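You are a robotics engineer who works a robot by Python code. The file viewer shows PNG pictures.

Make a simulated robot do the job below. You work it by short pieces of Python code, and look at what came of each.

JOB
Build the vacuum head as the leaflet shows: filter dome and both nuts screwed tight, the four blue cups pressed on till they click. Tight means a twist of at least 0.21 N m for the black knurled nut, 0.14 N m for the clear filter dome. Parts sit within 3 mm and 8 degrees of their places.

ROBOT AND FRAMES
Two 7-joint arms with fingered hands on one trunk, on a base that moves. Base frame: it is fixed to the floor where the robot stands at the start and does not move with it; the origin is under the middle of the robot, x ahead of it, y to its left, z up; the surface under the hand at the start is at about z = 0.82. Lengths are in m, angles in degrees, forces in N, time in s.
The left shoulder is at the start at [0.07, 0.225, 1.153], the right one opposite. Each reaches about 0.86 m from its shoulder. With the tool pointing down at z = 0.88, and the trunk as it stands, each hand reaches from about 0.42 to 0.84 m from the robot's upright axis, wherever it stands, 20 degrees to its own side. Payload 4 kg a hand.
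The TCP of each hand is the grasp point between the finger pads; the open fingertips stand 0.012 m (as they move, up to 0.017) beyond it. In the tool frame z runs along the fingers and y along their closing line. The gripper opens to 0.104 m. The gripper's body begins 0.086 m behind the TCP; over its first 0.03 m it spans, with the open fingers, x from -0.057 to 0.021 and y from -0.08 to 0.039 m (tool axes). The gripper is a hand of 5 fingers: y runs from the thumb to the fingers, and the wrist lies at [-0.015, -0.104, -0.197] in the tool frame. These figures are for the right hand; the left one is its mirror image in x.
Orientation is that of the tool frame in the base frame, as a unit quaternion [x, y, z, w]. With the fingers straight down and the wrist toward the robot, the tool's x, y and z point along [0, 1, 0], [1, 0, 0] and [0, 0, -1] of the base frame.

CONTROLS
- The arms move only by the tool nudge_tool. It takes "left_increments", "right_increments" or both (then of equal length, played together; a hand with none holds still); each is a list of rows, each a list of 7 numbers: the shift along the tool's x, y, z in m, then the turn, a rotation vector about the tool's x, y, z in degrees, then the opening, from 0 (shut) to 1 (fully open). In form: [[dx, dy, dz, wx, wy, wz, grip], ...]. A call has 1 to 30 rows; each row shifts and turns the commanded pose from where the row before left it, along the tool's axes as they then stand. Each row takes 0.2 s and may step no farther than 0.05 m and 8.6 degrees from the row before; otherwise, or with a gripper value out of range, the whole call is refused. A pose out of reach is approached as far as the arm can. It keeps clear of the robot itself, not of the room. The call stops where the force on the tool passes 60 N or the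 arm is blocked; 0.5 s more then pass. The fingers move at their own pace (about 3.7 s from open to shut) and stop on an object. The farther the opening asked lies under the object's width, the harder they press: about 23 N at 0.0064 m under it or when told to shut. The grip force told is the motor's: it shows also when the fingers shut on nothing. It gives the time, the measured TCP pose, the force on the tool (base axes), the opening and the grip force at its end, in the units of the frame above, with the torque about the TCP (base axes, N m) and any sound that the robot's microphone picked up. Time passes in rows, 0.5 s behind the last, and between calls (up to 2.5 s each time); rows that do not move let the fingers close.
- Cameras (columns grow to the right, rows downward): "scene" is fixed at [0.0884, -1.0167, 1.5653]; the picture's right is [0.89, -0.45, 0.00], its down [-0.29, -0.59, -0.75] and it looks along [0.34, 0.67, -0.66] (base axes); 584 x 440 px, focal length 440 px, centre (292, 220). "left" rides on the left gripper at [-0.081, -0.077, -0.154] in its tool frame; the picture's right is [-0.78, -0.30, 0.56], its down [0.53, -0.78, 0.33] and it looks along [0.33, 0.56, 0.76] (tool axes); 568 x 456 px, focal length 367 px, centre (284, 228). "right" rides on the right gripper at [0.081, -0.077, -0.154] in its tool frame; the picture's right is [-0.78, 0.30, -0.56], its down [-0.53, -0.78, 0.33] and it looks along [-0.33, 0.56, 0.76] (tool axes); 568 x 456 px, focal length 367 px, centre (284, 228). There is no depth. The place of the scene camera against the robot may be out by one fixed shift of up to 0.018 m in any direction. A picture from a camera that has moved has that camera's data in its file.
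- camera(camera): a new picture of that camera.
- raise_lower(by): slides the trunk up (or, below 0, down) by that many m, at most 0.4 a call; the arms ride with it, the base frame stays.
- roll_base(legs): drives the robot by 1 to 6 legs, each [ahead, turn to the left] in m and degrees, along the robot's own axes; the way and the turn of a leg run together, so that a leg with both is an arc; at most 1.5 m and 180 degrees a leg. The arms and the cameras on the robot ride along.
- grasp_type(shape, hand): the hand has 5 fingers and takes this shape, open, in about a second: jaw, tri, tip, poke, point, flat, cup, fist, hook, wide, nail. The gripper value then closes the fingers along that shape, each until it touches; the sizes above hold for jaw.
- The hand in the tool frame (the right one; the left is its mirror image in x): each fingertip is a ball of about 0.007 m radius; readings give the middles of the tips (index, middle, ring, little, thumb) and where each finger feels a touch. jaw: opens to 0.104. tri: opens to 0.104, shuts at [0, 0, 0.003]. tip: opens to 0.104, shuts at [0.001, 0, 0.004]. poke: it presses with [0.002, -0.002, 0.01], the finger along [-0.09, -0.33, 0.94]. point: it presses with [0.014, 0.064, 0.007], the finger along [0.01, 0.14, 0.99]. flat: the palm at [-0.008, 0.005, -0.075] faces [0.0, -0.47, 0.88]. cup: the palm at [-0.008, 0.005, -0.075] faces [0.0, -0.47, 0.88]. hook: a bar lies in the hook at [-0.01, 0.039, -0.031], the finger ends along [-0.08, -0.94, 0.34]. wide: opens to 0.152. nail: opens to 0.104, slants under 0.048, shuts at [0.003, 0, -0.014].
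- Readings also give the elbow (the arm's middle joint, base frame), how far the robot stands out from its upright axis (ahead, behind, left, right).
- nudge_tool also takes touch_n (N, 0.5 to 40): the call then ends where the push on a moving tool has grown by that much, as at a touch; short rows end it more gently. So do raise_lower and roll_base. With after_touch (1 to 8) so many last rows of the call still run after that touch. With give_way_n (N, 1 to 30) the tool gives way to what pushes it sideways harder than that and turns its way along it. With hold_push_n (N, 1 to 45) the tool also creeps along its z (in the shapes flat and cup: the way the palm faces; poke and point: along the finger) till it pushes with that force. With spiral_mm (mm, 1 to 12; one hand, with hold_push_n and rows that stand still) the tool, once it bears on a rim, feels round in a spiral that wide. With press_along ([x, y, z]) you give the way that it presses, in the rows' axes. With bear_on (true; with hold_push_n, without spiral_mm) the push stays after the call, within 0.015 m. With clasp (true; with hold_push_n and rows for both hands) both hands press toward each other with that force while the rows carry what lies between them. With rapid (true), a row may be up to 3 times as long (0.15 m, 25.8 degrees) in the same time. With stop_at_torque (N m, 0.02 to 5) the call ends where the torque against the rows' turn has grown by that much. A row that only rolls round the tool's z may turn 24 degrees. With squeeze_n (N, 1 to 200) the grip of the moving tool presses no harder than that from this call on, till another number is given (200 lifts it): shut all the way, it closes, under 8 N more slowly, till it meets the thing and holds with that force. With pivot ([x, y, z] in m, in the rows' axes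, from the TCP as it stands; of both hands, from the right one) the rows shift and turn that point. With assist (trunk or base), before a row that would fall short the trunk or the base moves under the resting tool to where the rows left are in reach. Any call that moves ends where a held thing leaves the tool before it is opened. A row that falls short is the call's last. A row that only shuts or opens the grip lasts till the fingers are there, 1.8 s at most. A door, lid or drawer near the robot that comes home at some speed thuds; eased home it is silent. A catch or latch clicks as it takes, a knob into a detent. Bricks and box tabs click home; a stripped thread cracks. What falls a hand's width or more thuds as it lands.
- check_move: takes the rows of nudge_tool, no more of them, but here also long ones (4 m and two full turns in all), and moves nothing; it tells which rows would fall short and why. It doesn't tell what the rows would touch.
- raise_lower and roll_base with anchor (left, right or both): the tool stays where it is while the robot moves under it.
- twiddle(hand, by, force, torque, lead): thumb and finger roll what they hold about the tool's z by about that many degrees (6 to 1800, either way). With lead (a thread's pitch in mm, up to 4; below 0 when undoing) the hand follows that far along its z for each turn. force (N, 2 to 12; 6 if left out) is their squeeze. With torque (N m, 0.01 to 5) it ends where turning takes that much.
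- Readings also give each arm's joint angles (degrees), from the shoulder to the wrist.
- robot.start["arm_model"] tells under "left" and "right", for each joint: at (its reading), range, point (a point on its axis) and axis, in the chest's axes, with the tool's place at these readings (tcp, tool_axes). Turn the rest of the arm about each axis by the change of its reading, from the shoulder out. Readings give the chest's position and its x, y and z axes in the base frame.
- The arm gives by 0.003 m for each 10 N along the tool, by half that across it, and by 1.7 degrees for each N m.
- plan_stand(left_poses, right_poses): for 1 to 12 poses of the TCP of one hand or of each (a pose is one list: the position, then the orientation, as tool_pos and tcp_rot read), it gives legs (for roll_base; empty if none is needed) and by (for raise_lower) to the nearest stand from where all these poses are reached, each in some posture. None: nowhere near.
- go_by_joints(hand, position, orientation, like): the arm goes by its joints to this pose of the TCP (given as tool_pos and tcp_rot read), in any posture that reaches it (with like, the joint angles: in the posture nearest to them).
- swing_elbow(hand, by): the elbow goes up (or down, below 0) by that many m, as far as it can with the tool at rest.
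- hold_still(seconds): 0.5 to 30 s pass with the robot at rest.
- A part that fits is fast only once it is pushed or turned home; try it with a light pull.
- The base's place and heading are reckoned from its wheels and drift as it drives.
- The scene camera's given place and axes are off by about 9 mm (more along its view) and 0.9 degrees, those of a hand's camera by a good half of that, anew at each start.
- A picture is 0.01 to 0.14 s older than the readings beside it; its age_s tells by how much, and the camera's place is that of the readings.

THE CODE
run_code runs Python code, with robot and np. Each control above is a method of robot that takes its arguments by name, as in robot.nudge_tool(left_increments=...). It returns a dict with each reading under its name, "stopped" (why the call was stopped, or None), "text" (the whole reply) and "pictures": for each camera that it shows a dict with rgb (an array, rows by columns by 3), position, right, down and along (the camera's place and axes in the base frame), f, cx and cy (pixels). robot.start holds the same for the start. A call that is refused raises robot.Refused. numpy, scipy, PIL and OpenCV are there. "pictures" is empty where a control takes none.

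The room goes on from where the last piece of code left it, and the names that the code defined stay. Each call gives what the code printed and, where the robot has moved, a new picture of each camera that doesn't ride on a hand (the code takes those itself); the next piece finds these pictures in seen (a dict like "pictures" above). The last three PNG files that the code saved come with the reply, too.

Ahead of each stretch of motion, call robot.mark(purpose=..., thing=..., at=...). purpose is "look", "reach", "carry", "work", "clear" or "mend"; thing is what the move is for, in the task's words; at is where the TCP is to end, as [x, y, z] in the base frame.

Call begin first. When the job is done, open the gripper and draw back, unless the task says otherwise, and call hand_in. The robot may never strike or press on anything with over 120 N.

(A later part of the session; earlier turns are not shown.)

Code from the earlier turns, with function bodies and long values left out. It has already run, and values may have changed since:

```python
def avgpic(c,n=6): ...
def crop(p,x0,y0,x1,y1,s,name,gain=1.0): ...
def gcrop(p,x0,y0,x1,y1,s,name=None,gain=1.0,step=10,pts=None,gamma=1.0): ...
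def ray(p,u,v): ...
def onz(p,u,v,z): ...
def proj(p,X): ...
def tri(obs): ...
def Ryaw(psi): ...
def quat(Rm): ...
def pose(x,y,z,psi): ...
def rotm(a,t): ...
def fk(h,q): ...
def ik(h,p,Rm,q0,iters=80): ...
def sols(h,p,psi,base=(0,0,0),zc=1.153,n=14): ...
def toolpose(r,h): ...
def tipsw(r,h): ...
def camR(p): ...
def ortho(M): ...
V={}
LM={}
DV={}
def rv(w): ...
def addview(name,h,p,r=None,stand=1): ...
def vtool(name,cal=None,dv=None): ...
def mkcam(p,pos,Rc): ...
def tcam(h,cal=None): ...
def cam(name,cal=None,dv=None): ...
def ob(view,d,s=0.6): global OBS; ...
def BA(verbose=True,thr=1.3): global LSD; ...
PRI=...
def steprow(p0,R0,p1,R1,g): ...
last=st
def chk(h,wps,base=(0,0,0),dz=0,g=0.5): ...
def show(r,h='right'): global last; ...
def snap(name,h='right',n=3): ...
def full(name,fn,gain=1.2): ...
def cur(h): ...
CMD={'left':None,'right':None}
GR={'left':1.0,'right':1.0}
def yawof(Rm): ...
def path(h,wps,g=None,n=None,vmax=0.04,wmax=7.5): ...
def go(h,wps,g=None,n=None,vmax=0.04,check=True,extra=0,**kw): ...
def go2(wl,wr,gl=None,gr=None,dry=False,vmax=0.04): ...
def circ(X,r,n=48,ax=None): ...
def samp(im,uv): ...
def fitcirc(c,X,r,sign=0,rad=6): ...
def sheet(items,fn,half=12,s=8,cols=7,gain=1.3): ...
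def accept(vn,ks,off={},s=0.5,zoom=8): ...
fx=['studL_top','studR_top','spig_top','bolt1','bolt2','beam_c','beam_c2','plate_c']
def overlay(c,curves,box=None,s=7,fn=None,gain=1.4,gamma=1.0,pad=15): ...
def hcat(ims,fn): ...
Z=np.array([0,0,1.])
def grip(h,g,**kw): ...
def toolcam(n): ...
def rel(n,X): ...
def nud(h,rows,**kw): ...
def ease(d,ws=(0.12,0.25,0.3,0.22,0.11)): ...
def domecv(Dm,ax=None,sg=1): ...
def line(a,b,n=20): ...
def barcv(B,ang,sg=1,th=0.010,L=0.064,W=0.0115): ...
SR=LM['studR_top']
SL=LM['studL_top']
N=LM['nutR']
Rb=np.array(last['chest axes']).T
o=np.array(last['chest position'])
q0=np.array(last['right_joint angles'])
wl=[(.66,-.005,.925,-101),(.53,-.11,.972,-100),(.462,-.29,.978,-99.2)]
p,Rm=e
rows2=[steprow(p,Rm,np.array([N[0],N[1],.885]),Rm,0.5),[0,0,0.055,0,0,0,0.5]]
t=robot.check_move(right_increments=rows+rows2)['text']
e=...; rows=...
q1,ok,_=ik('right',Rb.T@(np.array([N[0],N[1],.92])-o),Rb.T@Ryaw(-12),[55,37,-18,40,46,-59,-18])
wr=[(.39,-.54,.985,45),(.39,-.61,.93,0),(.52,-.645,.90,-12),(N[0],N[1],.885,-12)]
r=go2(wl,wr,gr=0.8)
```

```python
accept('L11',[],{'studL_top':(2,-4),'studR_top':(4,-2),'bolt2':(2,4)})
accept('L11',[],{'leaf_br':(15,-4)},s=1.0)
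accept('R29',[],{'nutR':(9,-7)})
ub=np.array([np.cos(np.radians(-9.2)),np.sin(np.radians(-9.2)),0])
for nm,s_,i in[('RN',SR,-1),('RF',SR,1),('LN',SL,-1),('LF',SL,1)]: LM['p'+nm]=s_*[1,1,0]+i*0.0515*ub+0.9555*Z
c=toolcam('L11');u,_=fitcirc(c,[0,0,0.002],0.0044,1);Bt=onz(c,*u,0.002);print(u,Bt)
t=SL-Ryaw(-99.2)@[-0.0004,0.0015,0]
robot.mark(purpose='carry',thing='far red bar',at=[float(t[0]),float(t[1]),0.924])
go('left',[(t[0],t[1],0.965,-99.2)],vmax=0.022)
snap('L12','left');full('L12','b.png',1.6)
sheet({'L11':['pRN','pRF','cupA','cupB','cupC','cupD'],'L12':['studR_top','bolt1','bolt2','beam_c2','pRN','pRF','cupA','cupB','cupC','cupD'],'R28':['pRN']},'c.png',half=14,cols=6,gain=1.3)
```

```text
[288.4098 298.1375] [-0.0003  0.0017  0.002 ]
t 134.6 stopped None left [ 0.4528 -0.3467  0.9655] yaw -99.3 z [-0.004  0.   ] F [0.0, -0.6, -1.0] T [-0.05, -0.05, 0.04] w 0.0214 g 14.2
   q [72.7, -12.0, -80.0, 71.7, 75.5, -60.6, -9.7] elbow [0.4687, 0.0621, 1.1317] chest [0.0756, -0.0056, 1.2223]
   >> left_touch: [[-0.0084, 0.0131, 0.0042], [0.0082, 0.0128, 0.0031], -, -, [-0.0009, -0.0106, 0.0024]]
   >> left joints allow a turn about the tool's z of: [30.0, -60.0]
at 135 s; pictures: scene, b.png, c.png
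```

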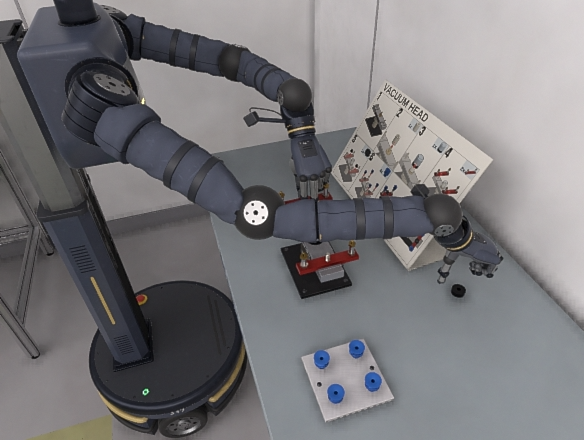

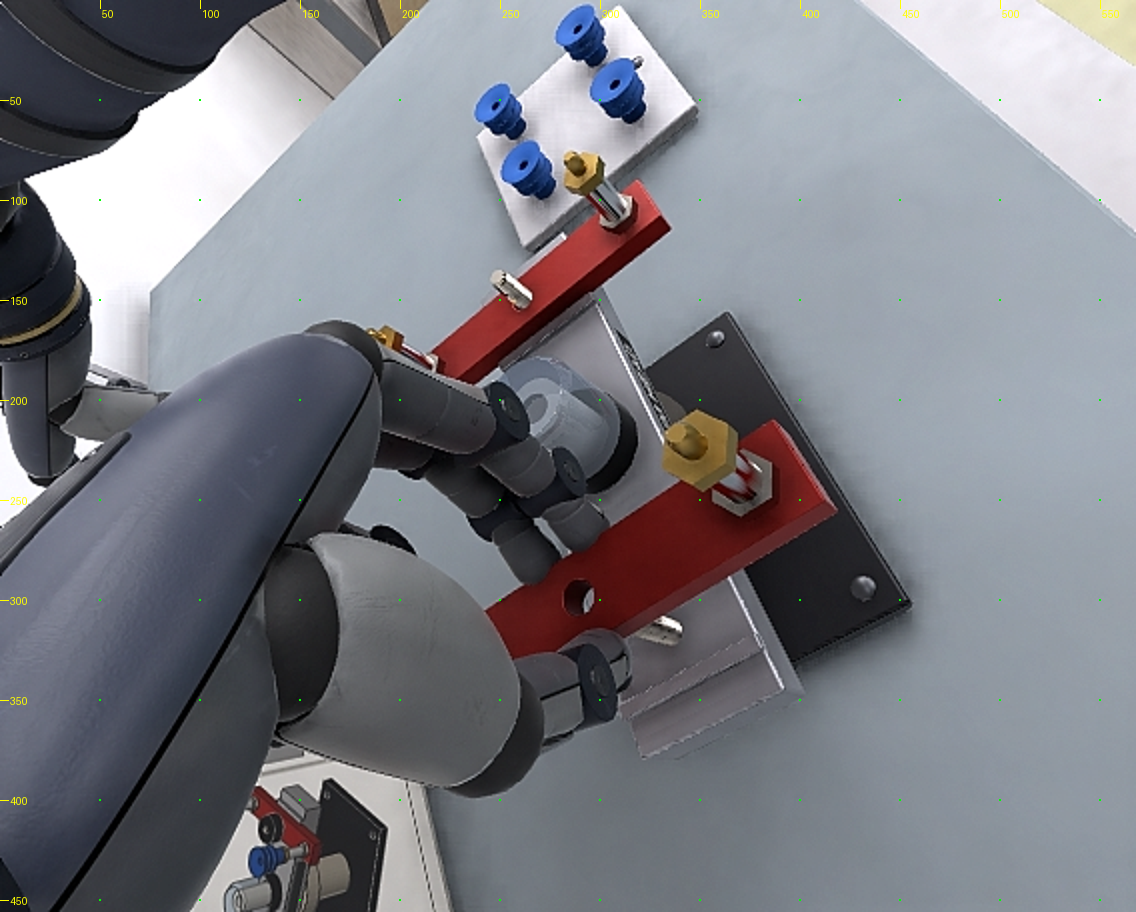

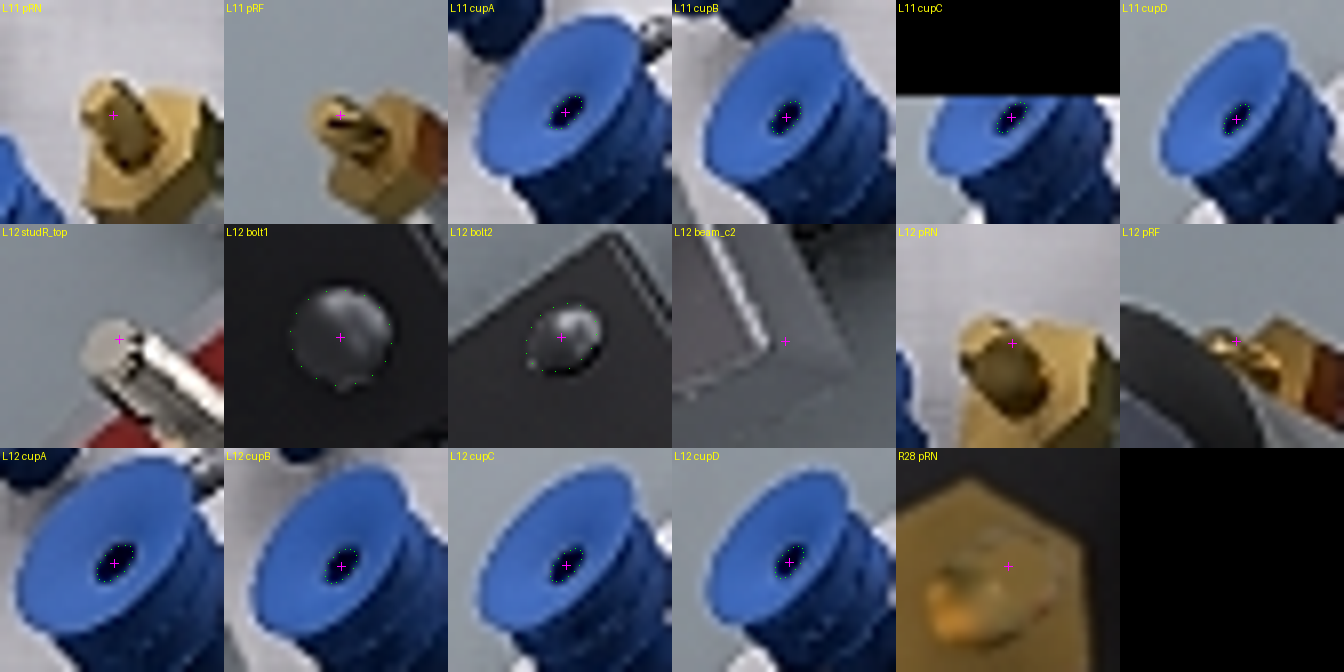

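```python
accept('L11',['cupA','cupB','cupC','cupD'],{'pRN':(-12,-16),'pRF':(-10,-2)})
accept('L12',['cupA','cupB','cupC','cupD'],{'studR_top':(-11,9),'bolt1':(2,0),'bolt2':(2,1),'pRN':(-30,-3)})
accept('L12',[],{'beam_c2':(-17,8)},s=1.0)
accept('R28',[],{'pRN':(17,2)},s=0.8)
PRI.append(lambda l:(l['pRN'][2]-l['pRF'][2])/0.0003)
BA(['studL_top','studR_top','pRN','pRF','nutR','cupA','cupB','cupC','cupD'])
SR=LM['studR_top'];SL=LM['studL_top']
zt=rel('L8',LM['barL_hole'])[2]
c=toolcam('L12');u,_=fitcirc(c,[0,0,0.002],0.0044,1);Bt=onz(c,*u,zt);print(u,Bt)
print(rel('L12',SL),rel('L12',SL-0.027*Z),DV['L12']*1000,yawof(vtool('L12')[1]))
hcat([overlay(cam('L12'),[circ(SL,0.003,24),circ(SL-0.028*Z,0.0039,24),circ(SL-0.015*Z,0.0039,24)],s=10),overlay(c,barcv(Bt,0,sg=-1,W=0.012),box=(230,195,430,385),s=4,gain=1.8)],'a.png')
```

```text
cost 121.1 n 312
scene [  3.1 -11.6   9.1  13.7  19.2  -4.4] +- [2.3 2.2 2.7 2.6 2.8 1.6]
right [-0.4 -0.   8.1 12.  -1.4 -0.6] +- [0.3 0.3 0.4 1.  1.1 1. ]
left [-0.5  3.4 -0.4  4.8  3.1  0.4] +- [0.6 0.5 0.6 1.2 1.4 1.6]
stand0 [-0.4 -0.1  5.2] +- [0.6 0.7 1.2]
  res S leaf_br [-1.6 -0.3]
  res R21 leaf_br [-1.9  1.8]
studL_top [ 0.4505 -0.3458  0.9376] [0.3 0.2 0.4]
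studR_top [ 0.4265 -0.4937  0.9375] [0.3 0.2 0.4]
pRN [ 0.376  -0.486   0.9576] [0.3 0.4 0.5]
pRF [ 0.4779 -0.5009  0.9576] [0.6 1.2 0.6]
nutR [ 0.6737 -0.6333  0.8353] [0.6 0.6 0.9]
cupA [ 0.3253 -0.6493  0.8516] [0.5 0.7 0.7]
cupB [ 0.3943 -0.6605  0.8516] [0.5 0.7 0.7]
cupC [ 0.314  -0.7184  0.8516] [0.6 0.9 0.7]
cupD [ 0.383  -0.7294  0.8516] [0.6 0.8 0.7]
[288.4152 298.1679] [-0.0006  0.0016  0.0018]
[-0.0004 -0.      0.028 ] [-0.0003 -0.      0.055 ] [-0.7887  0.0452 -0.104   0.2346  0.6575 -0.8581] -99.35459364223442
at 135 s; pictures: a.png
```

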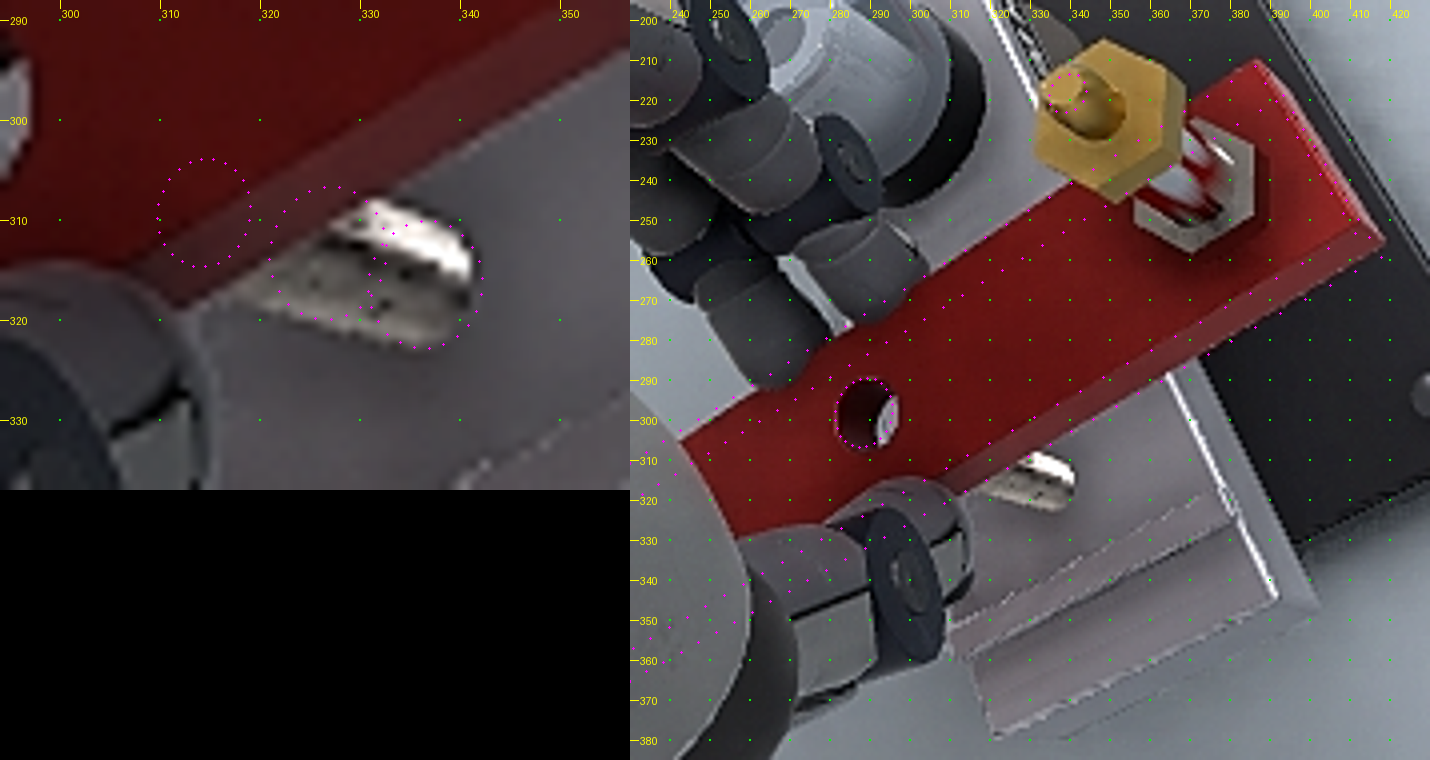

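```python
rows=[[0.0002/3,-0.0014/3,0.0045]]*3+[[0,0,0.0011]]*6+[[0,0,0.0044]]*4+[[0,0,0.001]]*9
r=nud('left',rows,touch_n=4)
snap('L13','left');c=toolcam('L13');print(V['L13']['t'],rel('L13',SL))
overlay(c,barcv(Bt,0,sg=-1,W=0.012),box=(220,185,440,385),s=5,gain=1.8,fn='a.png')
```

```text
t 139.1 stopped stopped in row 20 (left hand): the force on the tool changed by as much as was asked; the commanded pose now lies on the row's line, as far along as the tool got left [ 0.4529 -0.3433  0.925 ] yaw -99.3 z [-0.004 -0.002] F [0.6, 0.3, -1.1] T [-0.02, 0.0, 0.02] w 0.0218 g 13.8
   q [73.1, -11.4, -87.9, 69.7, 79.2, -52.7, -10.7] elbow [0.4684, 0.0661, 1.1306] chest [0.0746, -0.0065, 1.2242]
   >> left_touch: [[-0.0091, 0.0141, 0.0054], [0.0078, 0.0132, 0.0028], -, -, [-0.0014, -0.0102, 0.0023]]
   >> left joints allow a turn about the tool's z of: [30.0, -60.0]
   >> stopped in row 20 (left hand): the force on the tool changed by as much as was asked; the commanded pose now lies on the row's line, as far along as the tool got
[ 0.4528 -0.344   0.9245] [-0.002   0.0022 -0.0131]
at 139 s; pictures: scene, a.png
```

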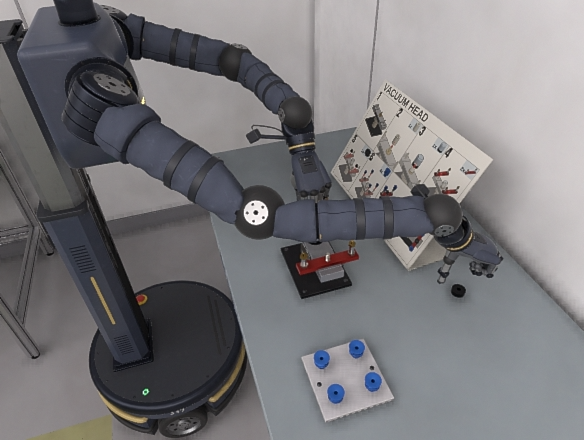

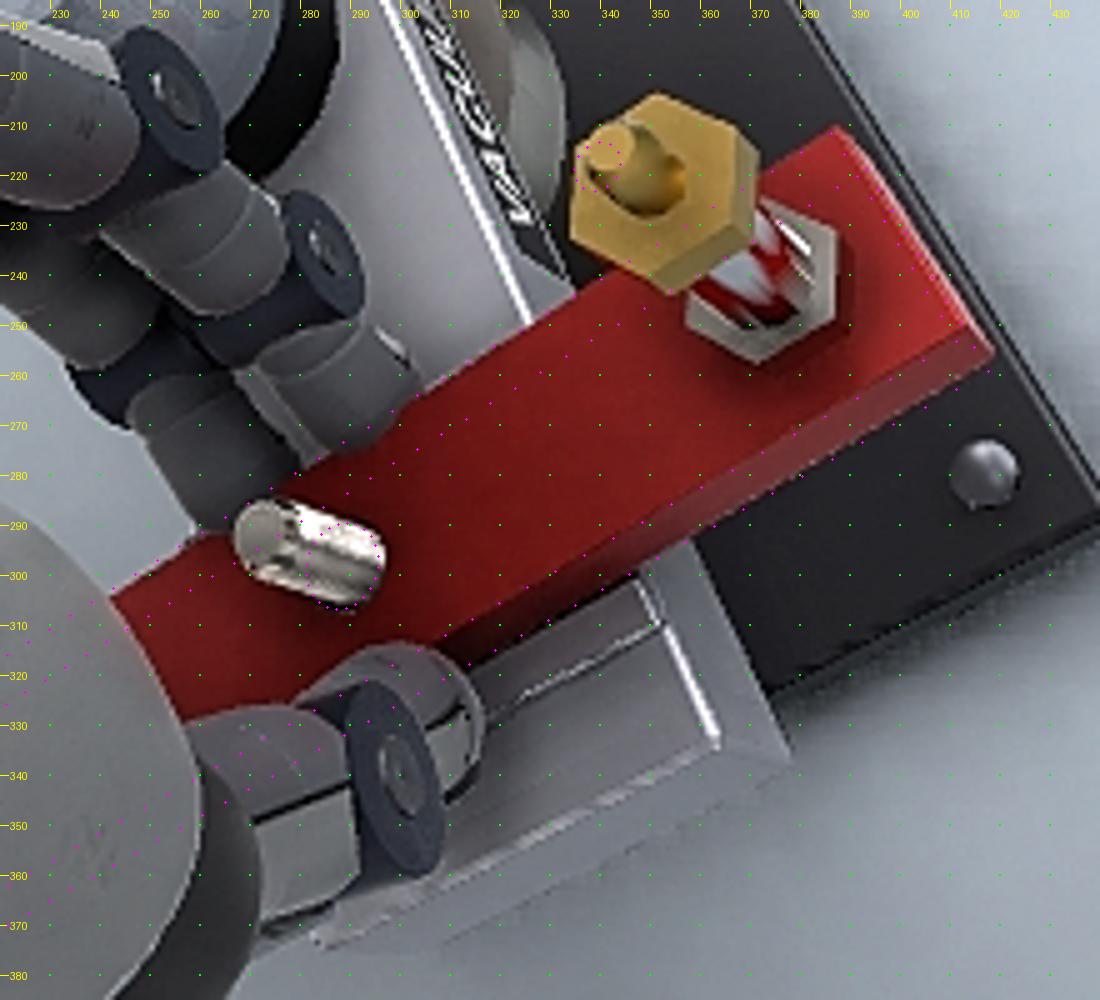

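```python
ob('L13',{'studL_top':(271.8,291.6)})
robot.mark(purpose='clear',thing='far red bar',at=[float(SL[0]),float(SL[1]),0.975])
r=nud('left',[[0,0,0.0005,0,0,0,0.36],[0,0,0,0,0,0,0.36],[0,0,-0.0005,0,0,0,0.36],[0,0,-0.006,0,0,0,0.36],[0,0,-0.016,0,0,0,0.36],[0,0,-0.018,0,0,0,0.4],[0,-0.002,-0.01,0,0,0,0.45]])
snap('L14','left');c=cam('L14')
overlay(c,barcv(SL*[1,1,0]+0.9195*Z,-9.2,W=0.012)+[circ(SL,0.003,24)],box=(240,200,460,390),s=5,gain=1.6,fn='a.png')
c=cam('R29');N=LM['nutR']
def nutcv(N,a0=0,sg=1,R=0.0148,h=0.014,ax=None):
    t=np.radians(a0+np.arange(13)*30);p=np.c_[np.cos(t),np.sin(t),0*t]*R;A=np.eye(3) if ax is None else ax
    out=[circ(N,0.004,24,ax=ax)]
    for dz in(0,-h*sg): out+=[N+(line(p[i],p[i+1],5)+dz*Z)@A.T for i in range(12)]
    return out
NL=onz(cam('R13'),37.7,198.5,N[2]);print(NL)
for u,v in[(26,173),(45.5,173),(60,180),(69.5,191.5),(71,205)]:
    d=onz(cam('R13'),u,v,N[2])-NL;print(np.linalg.norm(d),np.degrees(np.arctan2(d[1],d[0])))
overlay(c,nutcv(N),s=12,gain=1.5,gamma=0.6,fn='b.png',pad=8)
sheet({'L14':['studL_top','studR_top','bolt1','bolt2','beam_c2','pRN','pLN']},'c.png',half=14,cols=7,gain=1.3)
```

```text
t 141.7 stopped None left [ 0.4533 -0.3406  0.9734] yaw -99.2 z [-0.002 -0.002] F [-0.7, 0.2, 0.0] T [-0.02, 0.0, 0.03] w 0.0456 g 0.1
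   q [79.1, -10.6, -86.4, 72.7, 83.0, -55.2, -8.1] elbow [0.478, 0.0702, 1.1619] chest [0.0745, -0.0063, 1.2243]
   >> left joints allow a turn about the tool's z of: [30.0, -70.0]
[0.3799 0.1087 0.8353]
0.01495367174702568 103.51557978278446
0.015364799712827096 70.62393647618654
0.015264580407835836 42.38732107585168
0.01526238369713658 12.772843674006491
0.0152480153897749 -17.28577920608349
at 142 s; pictures: scene, a.png, b.png, c.png
```

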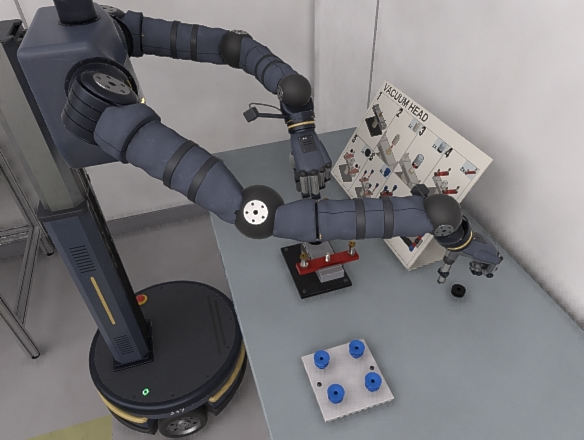

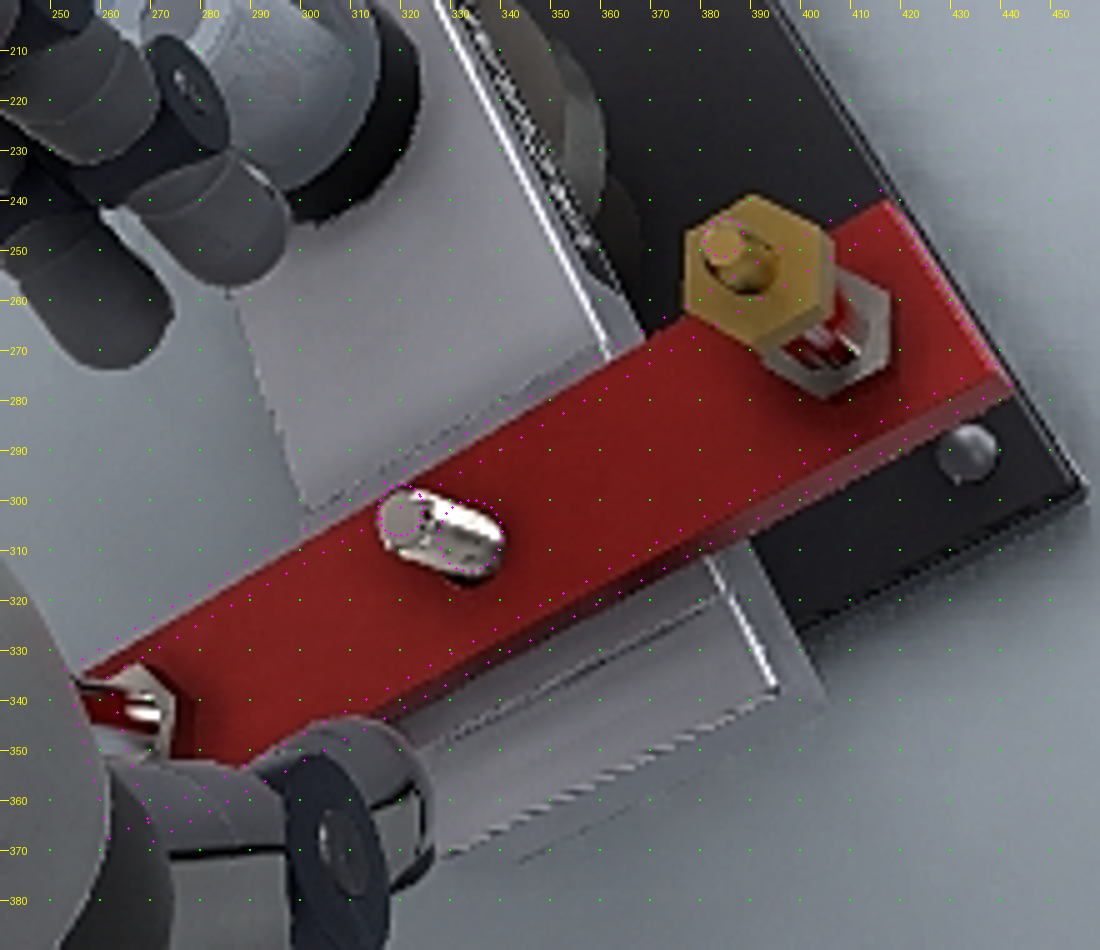

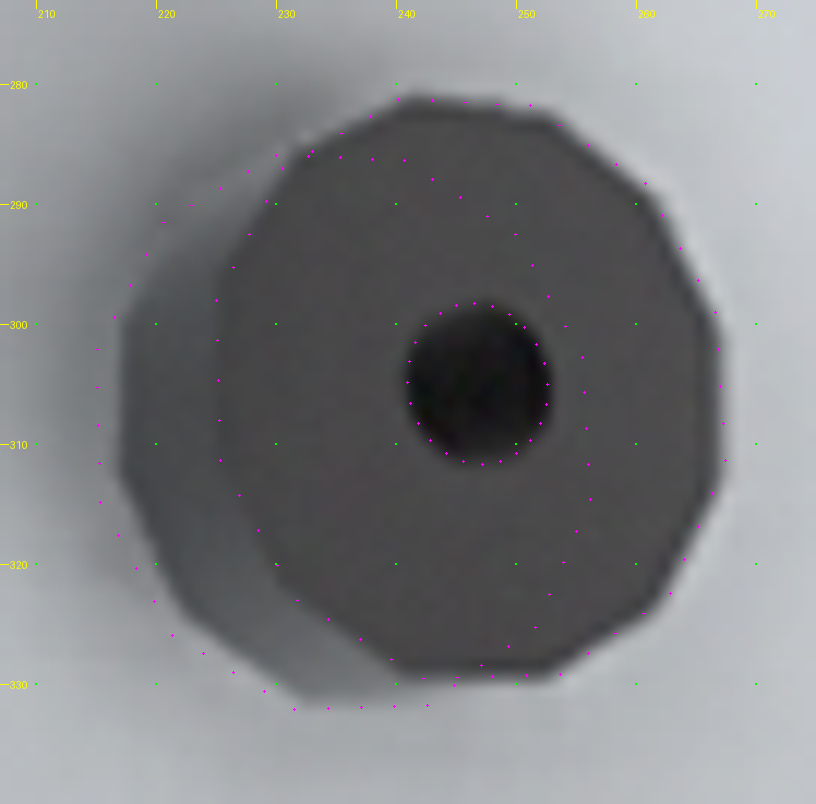

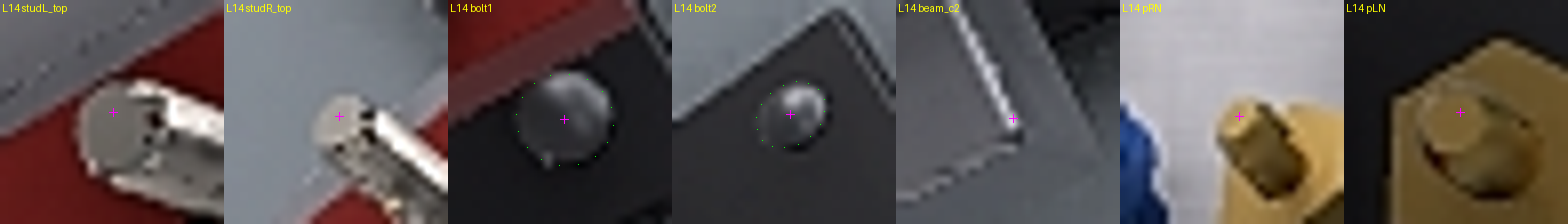

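```python
accept('L14',['bolt1'],{'studL_top':(1,15),'studR_top':(-2,10),'bolt2':(2,2),'pRN':(3,4),'pLN':(-2,8)})
accept('L14',[],{'beam_c2':(5,16)},s=1.0)
PRI.append(lambda l:(l['pRN'][2]-l['pLN'][2])/0.0003)
wl=[(.465,-.25,.985,-98),(.44,-.02,.935,-96),(NL[0],NL[1],.88,-92.5)]
rows,e=path('left',wl,g=0.8);p,Rm=e
more=[];
for w in[(NL[0],NL[1],.832,-92.5),(NL[0]+.01,NL[1],.88,-92.5),(.46,-.1,.97,-85),(SL[0],SL[1],.975,-72),(SL[0],SL[1],.93,-72),(SL[0],SL[1],.93,-120)]:
    more.append(steprow(p,Rm,np.array(w[:3]),Ryaw(w[3]),0.5));p,Rm=np.array(w[:3]),Ryaw(w[3])
t=robot.check_move(left_increments=rows+more)['text'];print(t)
if 'short' not in t:
    robot.mark(purpose='reach',thing='black knurled nuts',at=[float(N[0]),float(N[1]),0.833])
    r=robot.grasp_type(shape='tip',hand='right');show(r);GR['right']=1.0
    snap('R30');c=cam('R30');u,_=fitcirc(c,N,0.0145,1,10);Nn=onz(c,*u,0.834);print(Nn,V['R30']['t'],CMD['right'][0])
    if np.linalg.norm(Nn-N)<0.004:
        CMD['right']=None
        r=go2(wl,[(Nn[0],Nn[1],0.8335,-15)],gl=0.8,gr=0.42)
        snap('R31');snap('L15','left')
        c=cam('R31');u,_=fitcirc(c,Nn,0.0145,1,6);print(u,rel('R31',onz(c,*u,0.834)),V['R31']['t'],r['right_fingertips'])
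        overlay(c,nutcv(Nn,h=0.012),box=(220,205,365,385),s=5,gain=1.5,gamma=0.7,fn='a.png');full('L15','b.png',1.6)
```

```text
every row is in reach
left fingertips at the last pose, as now bent (base frame): [[0.427, -0.369, 0.926], [0.442, -0.377, 0.926], [0.475, -0.353, 0.986], [0.485, -0.358, 0.993], [0.466, -0.32, 0.928]]
t 142.6 stopped None right [ 0.6723 -0.6315  0.8856] yaw -11.9 z [ 0.003 -0.003] F [-0.3, -0.3, -0.1] T [0.02, -0.02, -0.01] w 0.0975 g 0.0
   q [54.6, 38.0, -21.9, 39.2, 50.1, -56.4, -17.9] elbow [0.2954, -0.4713, 1.0879] chest [0.0746, -0.0065, 1.2244]
[ 0.6741 -0.6341  0.834 ] [ 0.6723 -0.6321  0.8864] [ 0.673  -0.6328  0.885 ]
t 145.8 stopped None left [0.378  0.1071 0.884 ] yaw -92.4 z [0.006 0.002] F [0.4, 0.8, 0.1] T [0.0, 0.01, 0.02] w 0.0812 g 0.1
   q [60.8, 75.4, -95.5, 139.9, 70.7, -39.3, -20.3] elbow [0.3224, 0.4973, 1.1717] chest [0.0745, -0.0061, 1.2241]
   >> left joints allow a turn about the tool's z of: [220.0, -10.0]
   >> right joints allow a turn about the tool's z of: [60.0, 0.0]
t 145.8 stopped None right [ 0.6763 -0.6342  0.8335] yaw -15.0 z [ 0.006 -0.001] F [-0.2, -0.3, -0.6] T [0.02, 0.01, -0.01] w 0.0426 g 0.0
   q [55.4, 33.9, -21.5, 27.9, 49.7, -48.0, -21.1] elbow [0.311, -0.4572, 1.0774] chest [0.0745, -0.0061, 1.2241]
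   >> left joints allow a turn about the tool's z of: [220.0, -10.0]
   >> right joints allow a turn about the tool's z of: [60.0, 0.0]
[293.4756 290.6466] [-0.     -0.001  -0.0004] [ 0.6753 -0.6347  0.8336] [[-0.0003, 0.029, 0.0037], [-0.0085, -0.0031, -0.0473], [-0.0251, -0.0075, -0.0549], [-0.0374, -0.0081, -0.0624], [0.0, -0.0297, 0.0032]]
at 146 s; pictures: scene, a.png, b.png
```

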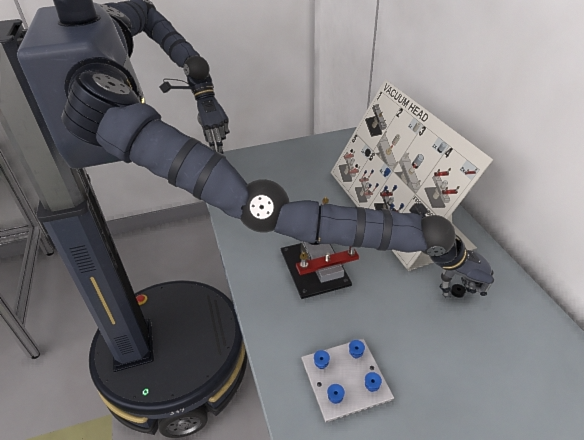

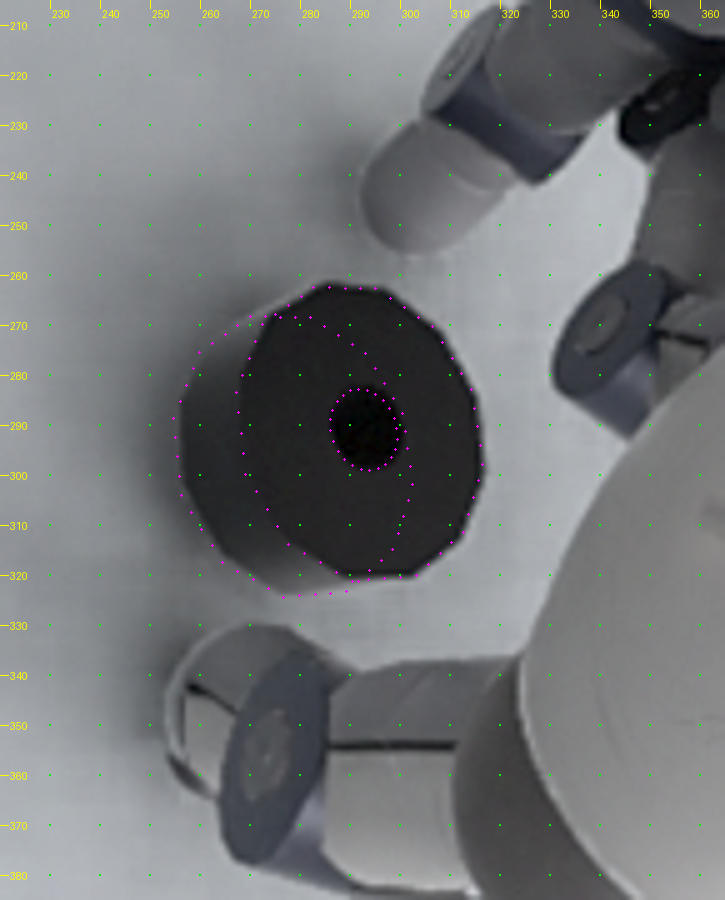

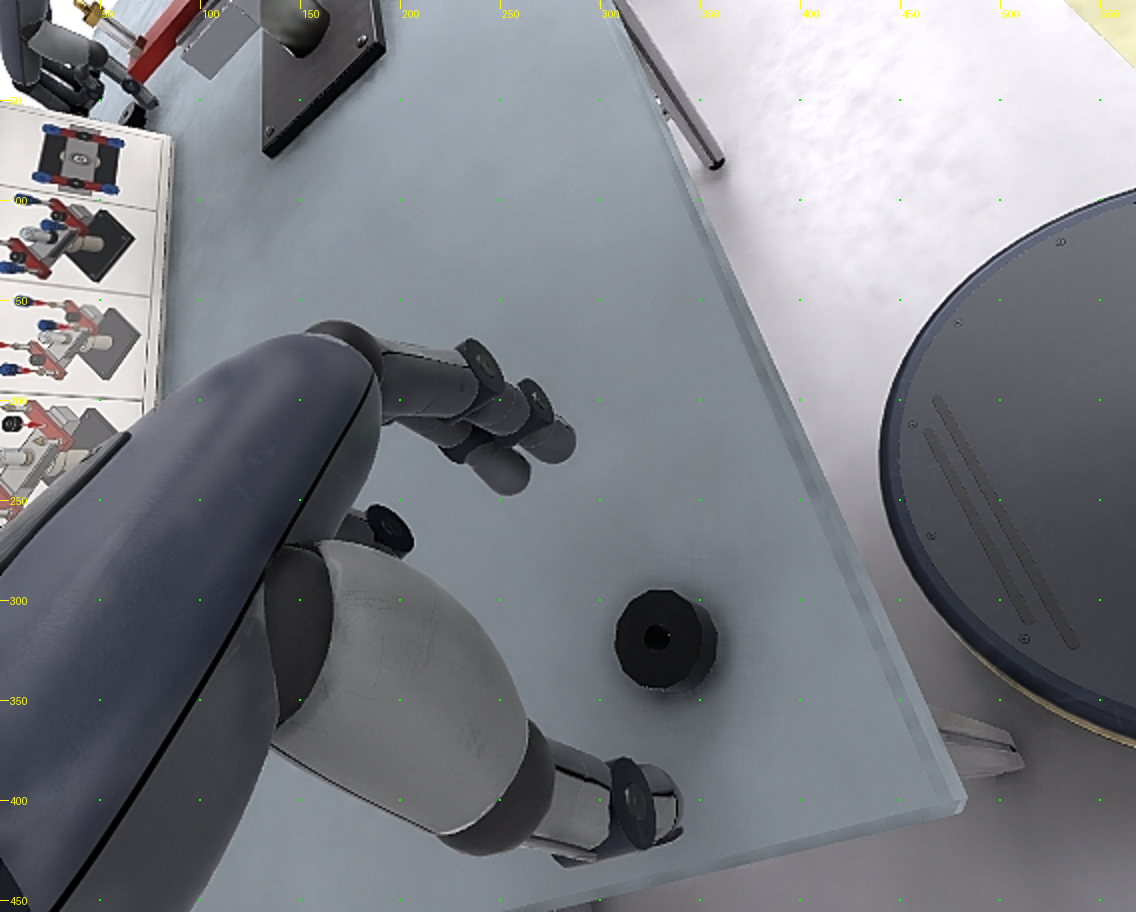

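```python
r=nud('right',[[0,-0.0005,0.001,0,0,0,0.38],[0,0,0,0,0,0,0.18]],squeeze_n=11);print(r['right_fingertips'])
snap('R32')
robot.mark(purpose='carry',thing='far black knurled nut',at=[float(SR[0]),float(SR[1]),0.94])
if last['right_width']>0.022:
    r=nud('right',[[0,0,-0.004],[0,-0.001,-0.009],[0,-0.003,-0.012],[0,-0.004,-0.008]])
snap('R33')
ims=[]
for n in['R32','R33']:
    c=toolcam(n);u,_=fitcirc(c,[0,0,-0.001],0.004,1);Nt=onz(c,*u,-0.001);print(u,Nt,V[n]['t'])
    ims.append(overlay(c,nutcv(Nt,15,sg=-1,h=0.012),box=(240,240,335,340),s=7,gain=1.5,gamma=0.6))
hcat(ims,'a.png')
```

```text
t 147.3 stopped None right [ 0.6745 -0.634   0.832 ] yaw -15.0 z [ 0.006 -0.001] F [-0.3, -0.2, 0.2] T [0.03, 0.0, 0.01] w 0.0253 g 10.9
   q [55.0, 34.0, -21.5, 28.4, 49.6, -48.0, -20.8] elbow [0.3083, -0.4581, 1.0782] chest [0.0746, -0.0062, 1.2241]
   >> right_touch: [[-0.0005, 0.013, 0.0039], -, -, -, [0.0001, -0.0147, 0.0024]]
   >> right joints allow a turn about the tool's z of: [60.0, 0.0]
[[0.001, 0.0175, 0.0037], [-0.0086, -0.0039, -0.0524], [-0.025, -0.0071, -0.0584], [-0.0358, -0.0079, -0.0661], [0.0002, -0.0204, 0.0021]]
t 149.3 stopped None right [ 0.6678 -0.6322  0.8649] yaw -15.0 z [-0.002  0.003] F [-0.4, -0.5, 0.3] T [0.06, -0.03, -0.02] w 0.0249 g 11.2
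   q [52.2, 37.6, -21.5, 39.7, 48.1, -54.5, -14.1] elbow [0.2893, -0.4722, 1.0778] chest [0.0746, -0.0062, 1.2241]
   >> right_touch: [[0.0008, 0.012, 0.0042], -, -, -, [0.0008, -0.014, 0.0024]]
   >> right joints allow a turn about the tool's z of: [70.0, -20.0]
[296.134  286.8628] [-0.0004  0.0013 -0.001 ] [ 0.674  -0.6344  0.8325]
[296.034  286.3628] [-0.0003  0.0015 -0.001 ] [ 0.6669 -0.6322  0.8648]
at 149 s; pictures: scene, a.png
```

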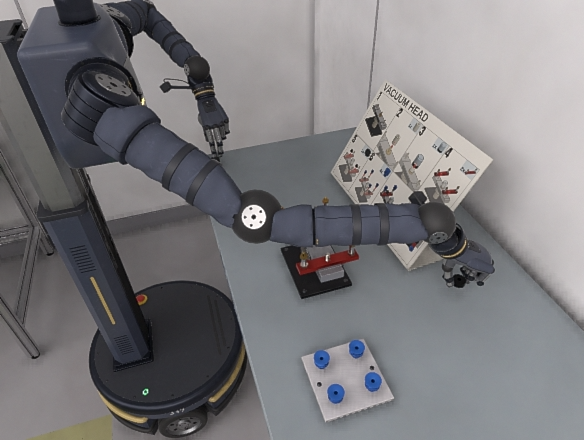

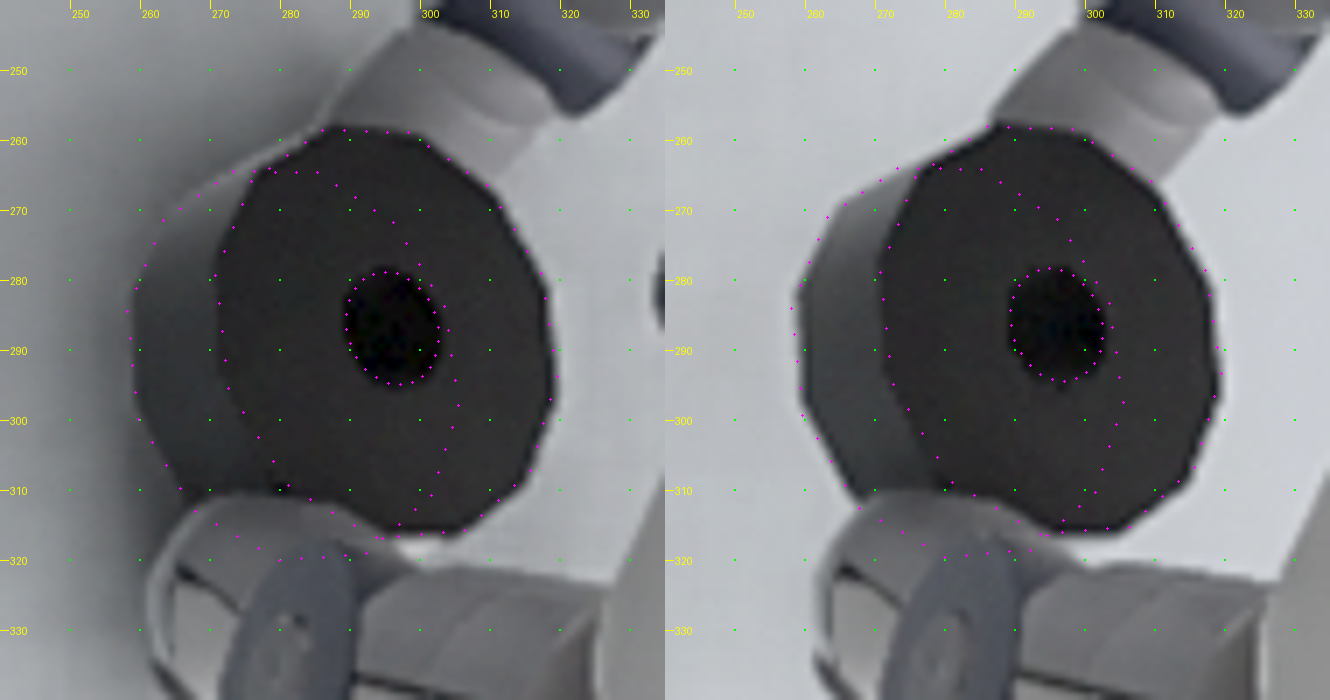

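```python
Nt=np.array([0,0.0007,-0.0015])
r=robot.grasp_type(shape='tip',hand='left');show(r,'left');GR['left']=1.0
snap('L16','left');c=cam('L16');u,_=fitcirc(c,onz(c,328.5,318.5,0.834),0.004,1,3);NL=onz(c,*u,0.834);print(u,NL,V['L16']['t'],CMD['left'][0])
t=SR-Ryaw(65)@[Nt[0],Nt[1],0]
r=go2([(NL[0],NL[1],0.836,-92.5)],[(.56,-.615,.945,12),(.45,-.555,.982,50),(t[0],t[1],0.972,65)],gl=0.42)
if r:
    snap('R34');snap('L17','left');full('R34','a.png')
    c=cam('L17');u,_=fitcirc(c,NL,0.004,1,8);print(u,rel('L17',onz(c,*u,0.834)),V['L17']['t'])
    overlay(c,nutcv(NL,12.5,h=0.012),box=(220,215,365,395),s=5,gain=1.5,gamma=0.7,fn='b.png')
    sheet({'R34':['studL_top','studR_top','bolt1','bolt2','beam_c','pRN','pLN','pLF']},'c.png',half=14,cols=4)
```

```text
t 150.2 stopped None left [0.3785 0.1068 0.8841] yaw -92.3 z [0.006 0.004] F [0.6, 0.3, 0.7] T [-0.01, -0.01, -0.01] w 0.0975 g 0.0
   q [60.8, 75.3, -95.4, 139.9, 70.8, -39.4, -20.2] elbow [0.324, 0.4992, 1.1714] chest [0.0746, -0.0062, 1.2241]
   >> right_touch: [[-0.0004, 0.0132, 0.0041], -, -, -, [0.0004, -0.0138, 0.0037]]
[329.1 319. ] [0.3818 0.1082 0.834 ] [0.3791 0.1067 0.8835] [0.3799 0.1087 0.88  ]
t 154.1 stopped None left [0.3822 0.1088 0.8366] yaw -92.3 z [0.004 0.004] F [-0.4, -0.7, -0.7] T [-0.01, -0.01, 0.01] w 0.0432 g 0.1
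   q [55.6, 72.4, -97.9, 134.1, 65.8, -34.5, -21.7] elbow [0.3285, 0.4912, 1.1532] chest [0.0746, -0.0063, 1.2241]
   >> right_touch: [[-0.0001, 0.0129, 0.0031], -, -, -, [0.0008, -0.0132, 0.0034]]
   >> left joints allow a turn about the tool's z of: [230.0, -40.0]
   >> right joints allow a turn about the tool's z of: [140.0, -120.0]
t 154.1 stopped None right [ 0.4268 -0.4939  0.9699] yaw 65.0 z [0.    0.002] F [-0.1, -0.3, -0.1] T [-0.01, 0.02, 0.02] w 0.0249 g 11.2
   q [10.8, 65.8, 2.4, 94.9, 101.5, -91.1, -66.2] elbow [0.1005, -0.5431, 1.0979] chest [0.0746, -0.0063, 1.2241]
   >> right_touch: [[-0.0001, 0.0129, 0.0031], -, -, -, [0.0008, -0.0132, 0.0034]]
   >> left joints allow a turn about the tool's z of: [230.0, -40.0]
   >> right joints allow a turn about the tool's z of: [140.0, -120.0]
[289.7785 301.2492] [-0.0002  0.0002  0.0029] [0.3818 0.1087 0.8369]
at 154 s; pictures: scene, a.png, b.png, c.png
```

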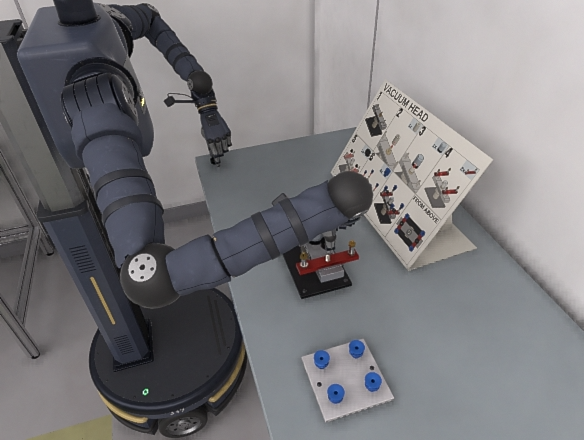

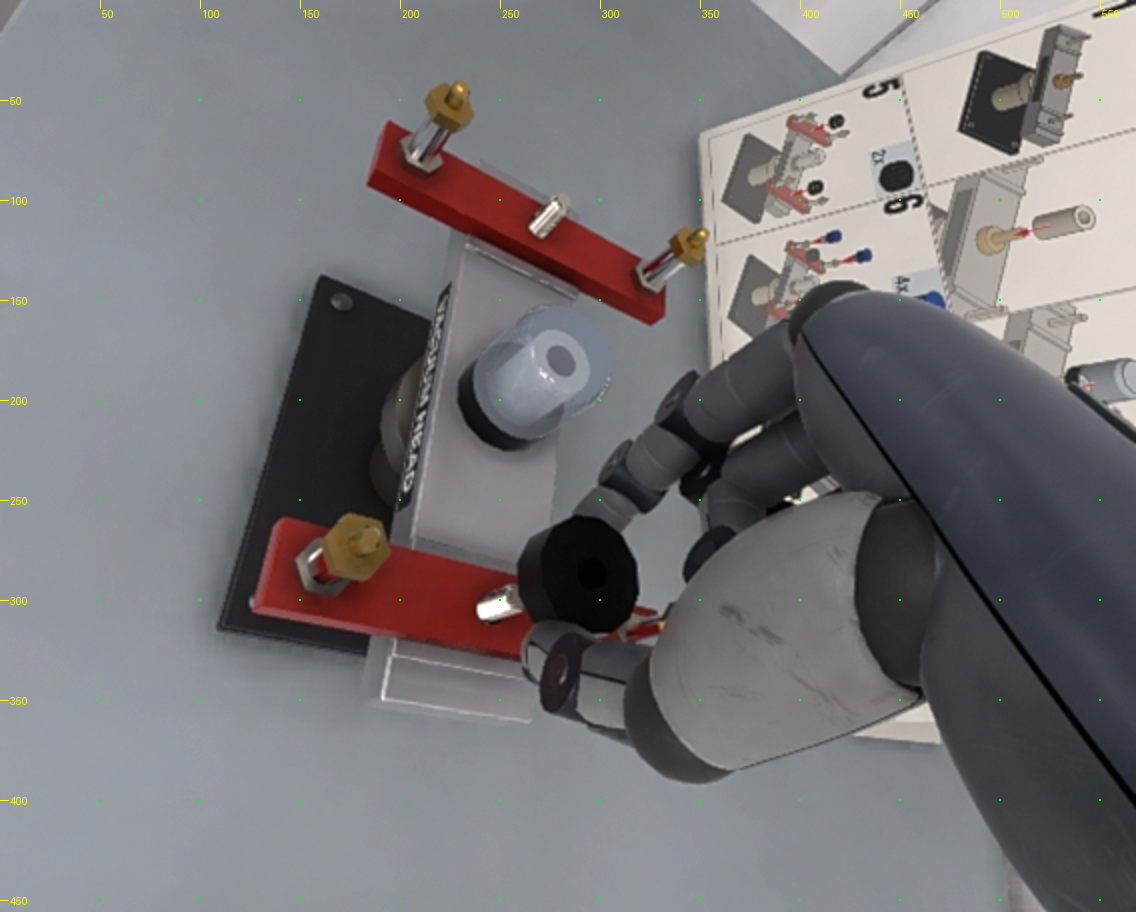

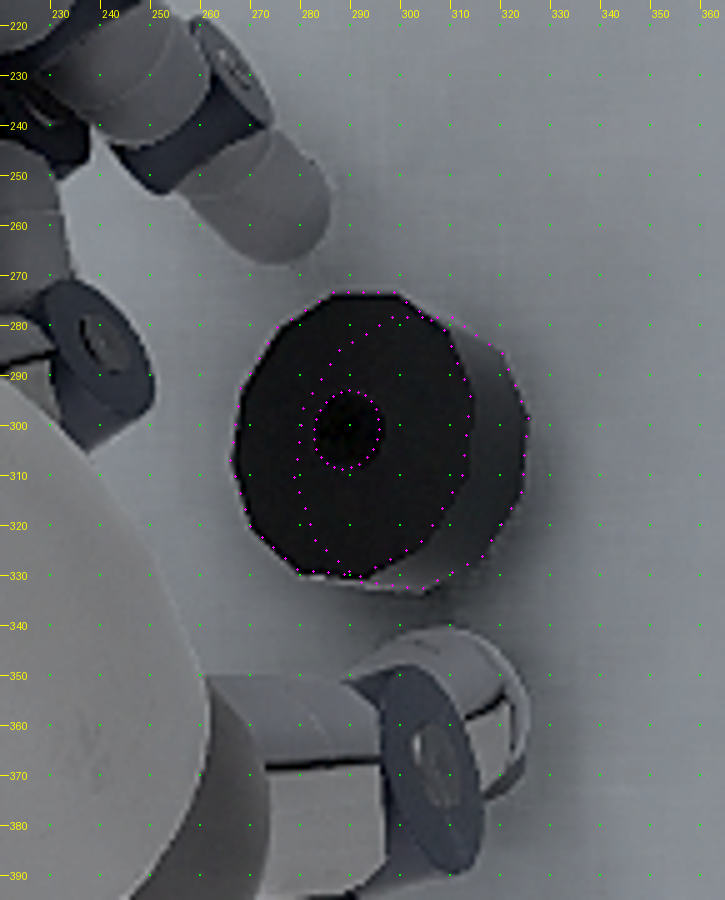

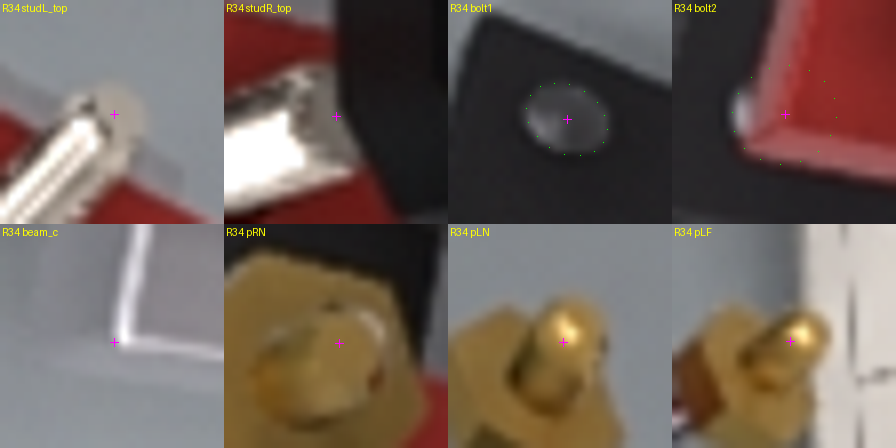

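```python
accept('R34',['bolt1'],{'studL_top':(5,-3),'studR_top':(1,-4)})
accept('R34',[],{'beam_c':(7,1)},s=1.0)
BA(['studL_top','studR_top'])
SR=LM['studR_top'];SL=LM['studL_top']
c=toolcam('R34');u,_=fitcirc(c,Nt,0.004,1);Nc=onz(c,*u,-0.0015);print(u,Nc)
d=rel('R34',SR);print(d)
e=d-Nt;gap=d[2]-0.011
rows=[[e[0]/4,e[1]/4,(gap-0.003)/4]]*4+[[0,0,0.001]]*24
if np.linalg.norm(Nc-Nt)<0.0012:
    r=nud('right',rows,touch_n=2)
    snap('R35');c=toolcam('R35');print(V['R35']['t'],rel('R35',SR))
    overlay(c,nutcv(Nc,15,sg=-1,h=0.012),box=(220,230,345,350),s=7,gain=1.5,gamma=0.6,fn='a.png')
```

```text
cost 131.9 n 334
scene [  3.3 -11.7   9.2  13.8  19.5  -4.3] +- [2.3 2.2 2.7 2.6 2.8 1.6]
right [-0.4  0.1  8.  12.2 -1.1 -0.5] +- [0.3 0.3 0.4 1.  1.1 1. ]
left [-0.6  3.7 -0.3  5.1  3.2  0.1] +- [0.5 0.4 0.5 1.1 1.3 1.5]
stand0 [-0.5 -0.1  5.3] +- [0.6 0.7 1.2]
  res S leaf_br [-1.6 -0.3]
  res R21 leaf_br [-1.8  1.8]
studL_top [ 0.4506 -0.3457  0.9376] [0.2 0.2 0.4]
studR_top [ 0.4266 -0.4936  0.9375] [0.2 0.2 0.4]
[296.1409 286.843 ] [-0.0001  0.0011 -0.0015]
[0.0008 0.001  0.0329]
t 157.9 stopped stopped in row 17 (right hand): the force on the tool changed by as much as was asked; the commanded pose now lies on the row's line, as far along as the tool got right [ 0.428  -0.4934  0.9408] yaw 64.9 z [0.    0.002] F [0.7, -0.6, 0.4] T [-0.02, 0.01, 0.0] w 0.0246 g 10.6
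   q [8.6, 63.9, 1.7, 93.9, 99.5, -88.9, -68.5] elbow [0.0976, -0.5401, 1.0839] chest [0.0746, -0.0063, 1.2241]
   >> right_touch: [[-0.0007, 0.0143, 0.0038], -, -, -, [0.0015, -0.0136, 0.0029]]
   >> right joints allow a turn about the tool's z of: [140.0, -120.0]
   >> stopped in row 17 (right hand): the force on the tool changed by as much as was asked; the commanded pose now lies on the row's line, as far along as the tool got
[ 0.4274 -0.4939  0.9418] [ 0.0009 -0.0001  0.0043]
at 158 s; pictures: scene, a.png
```

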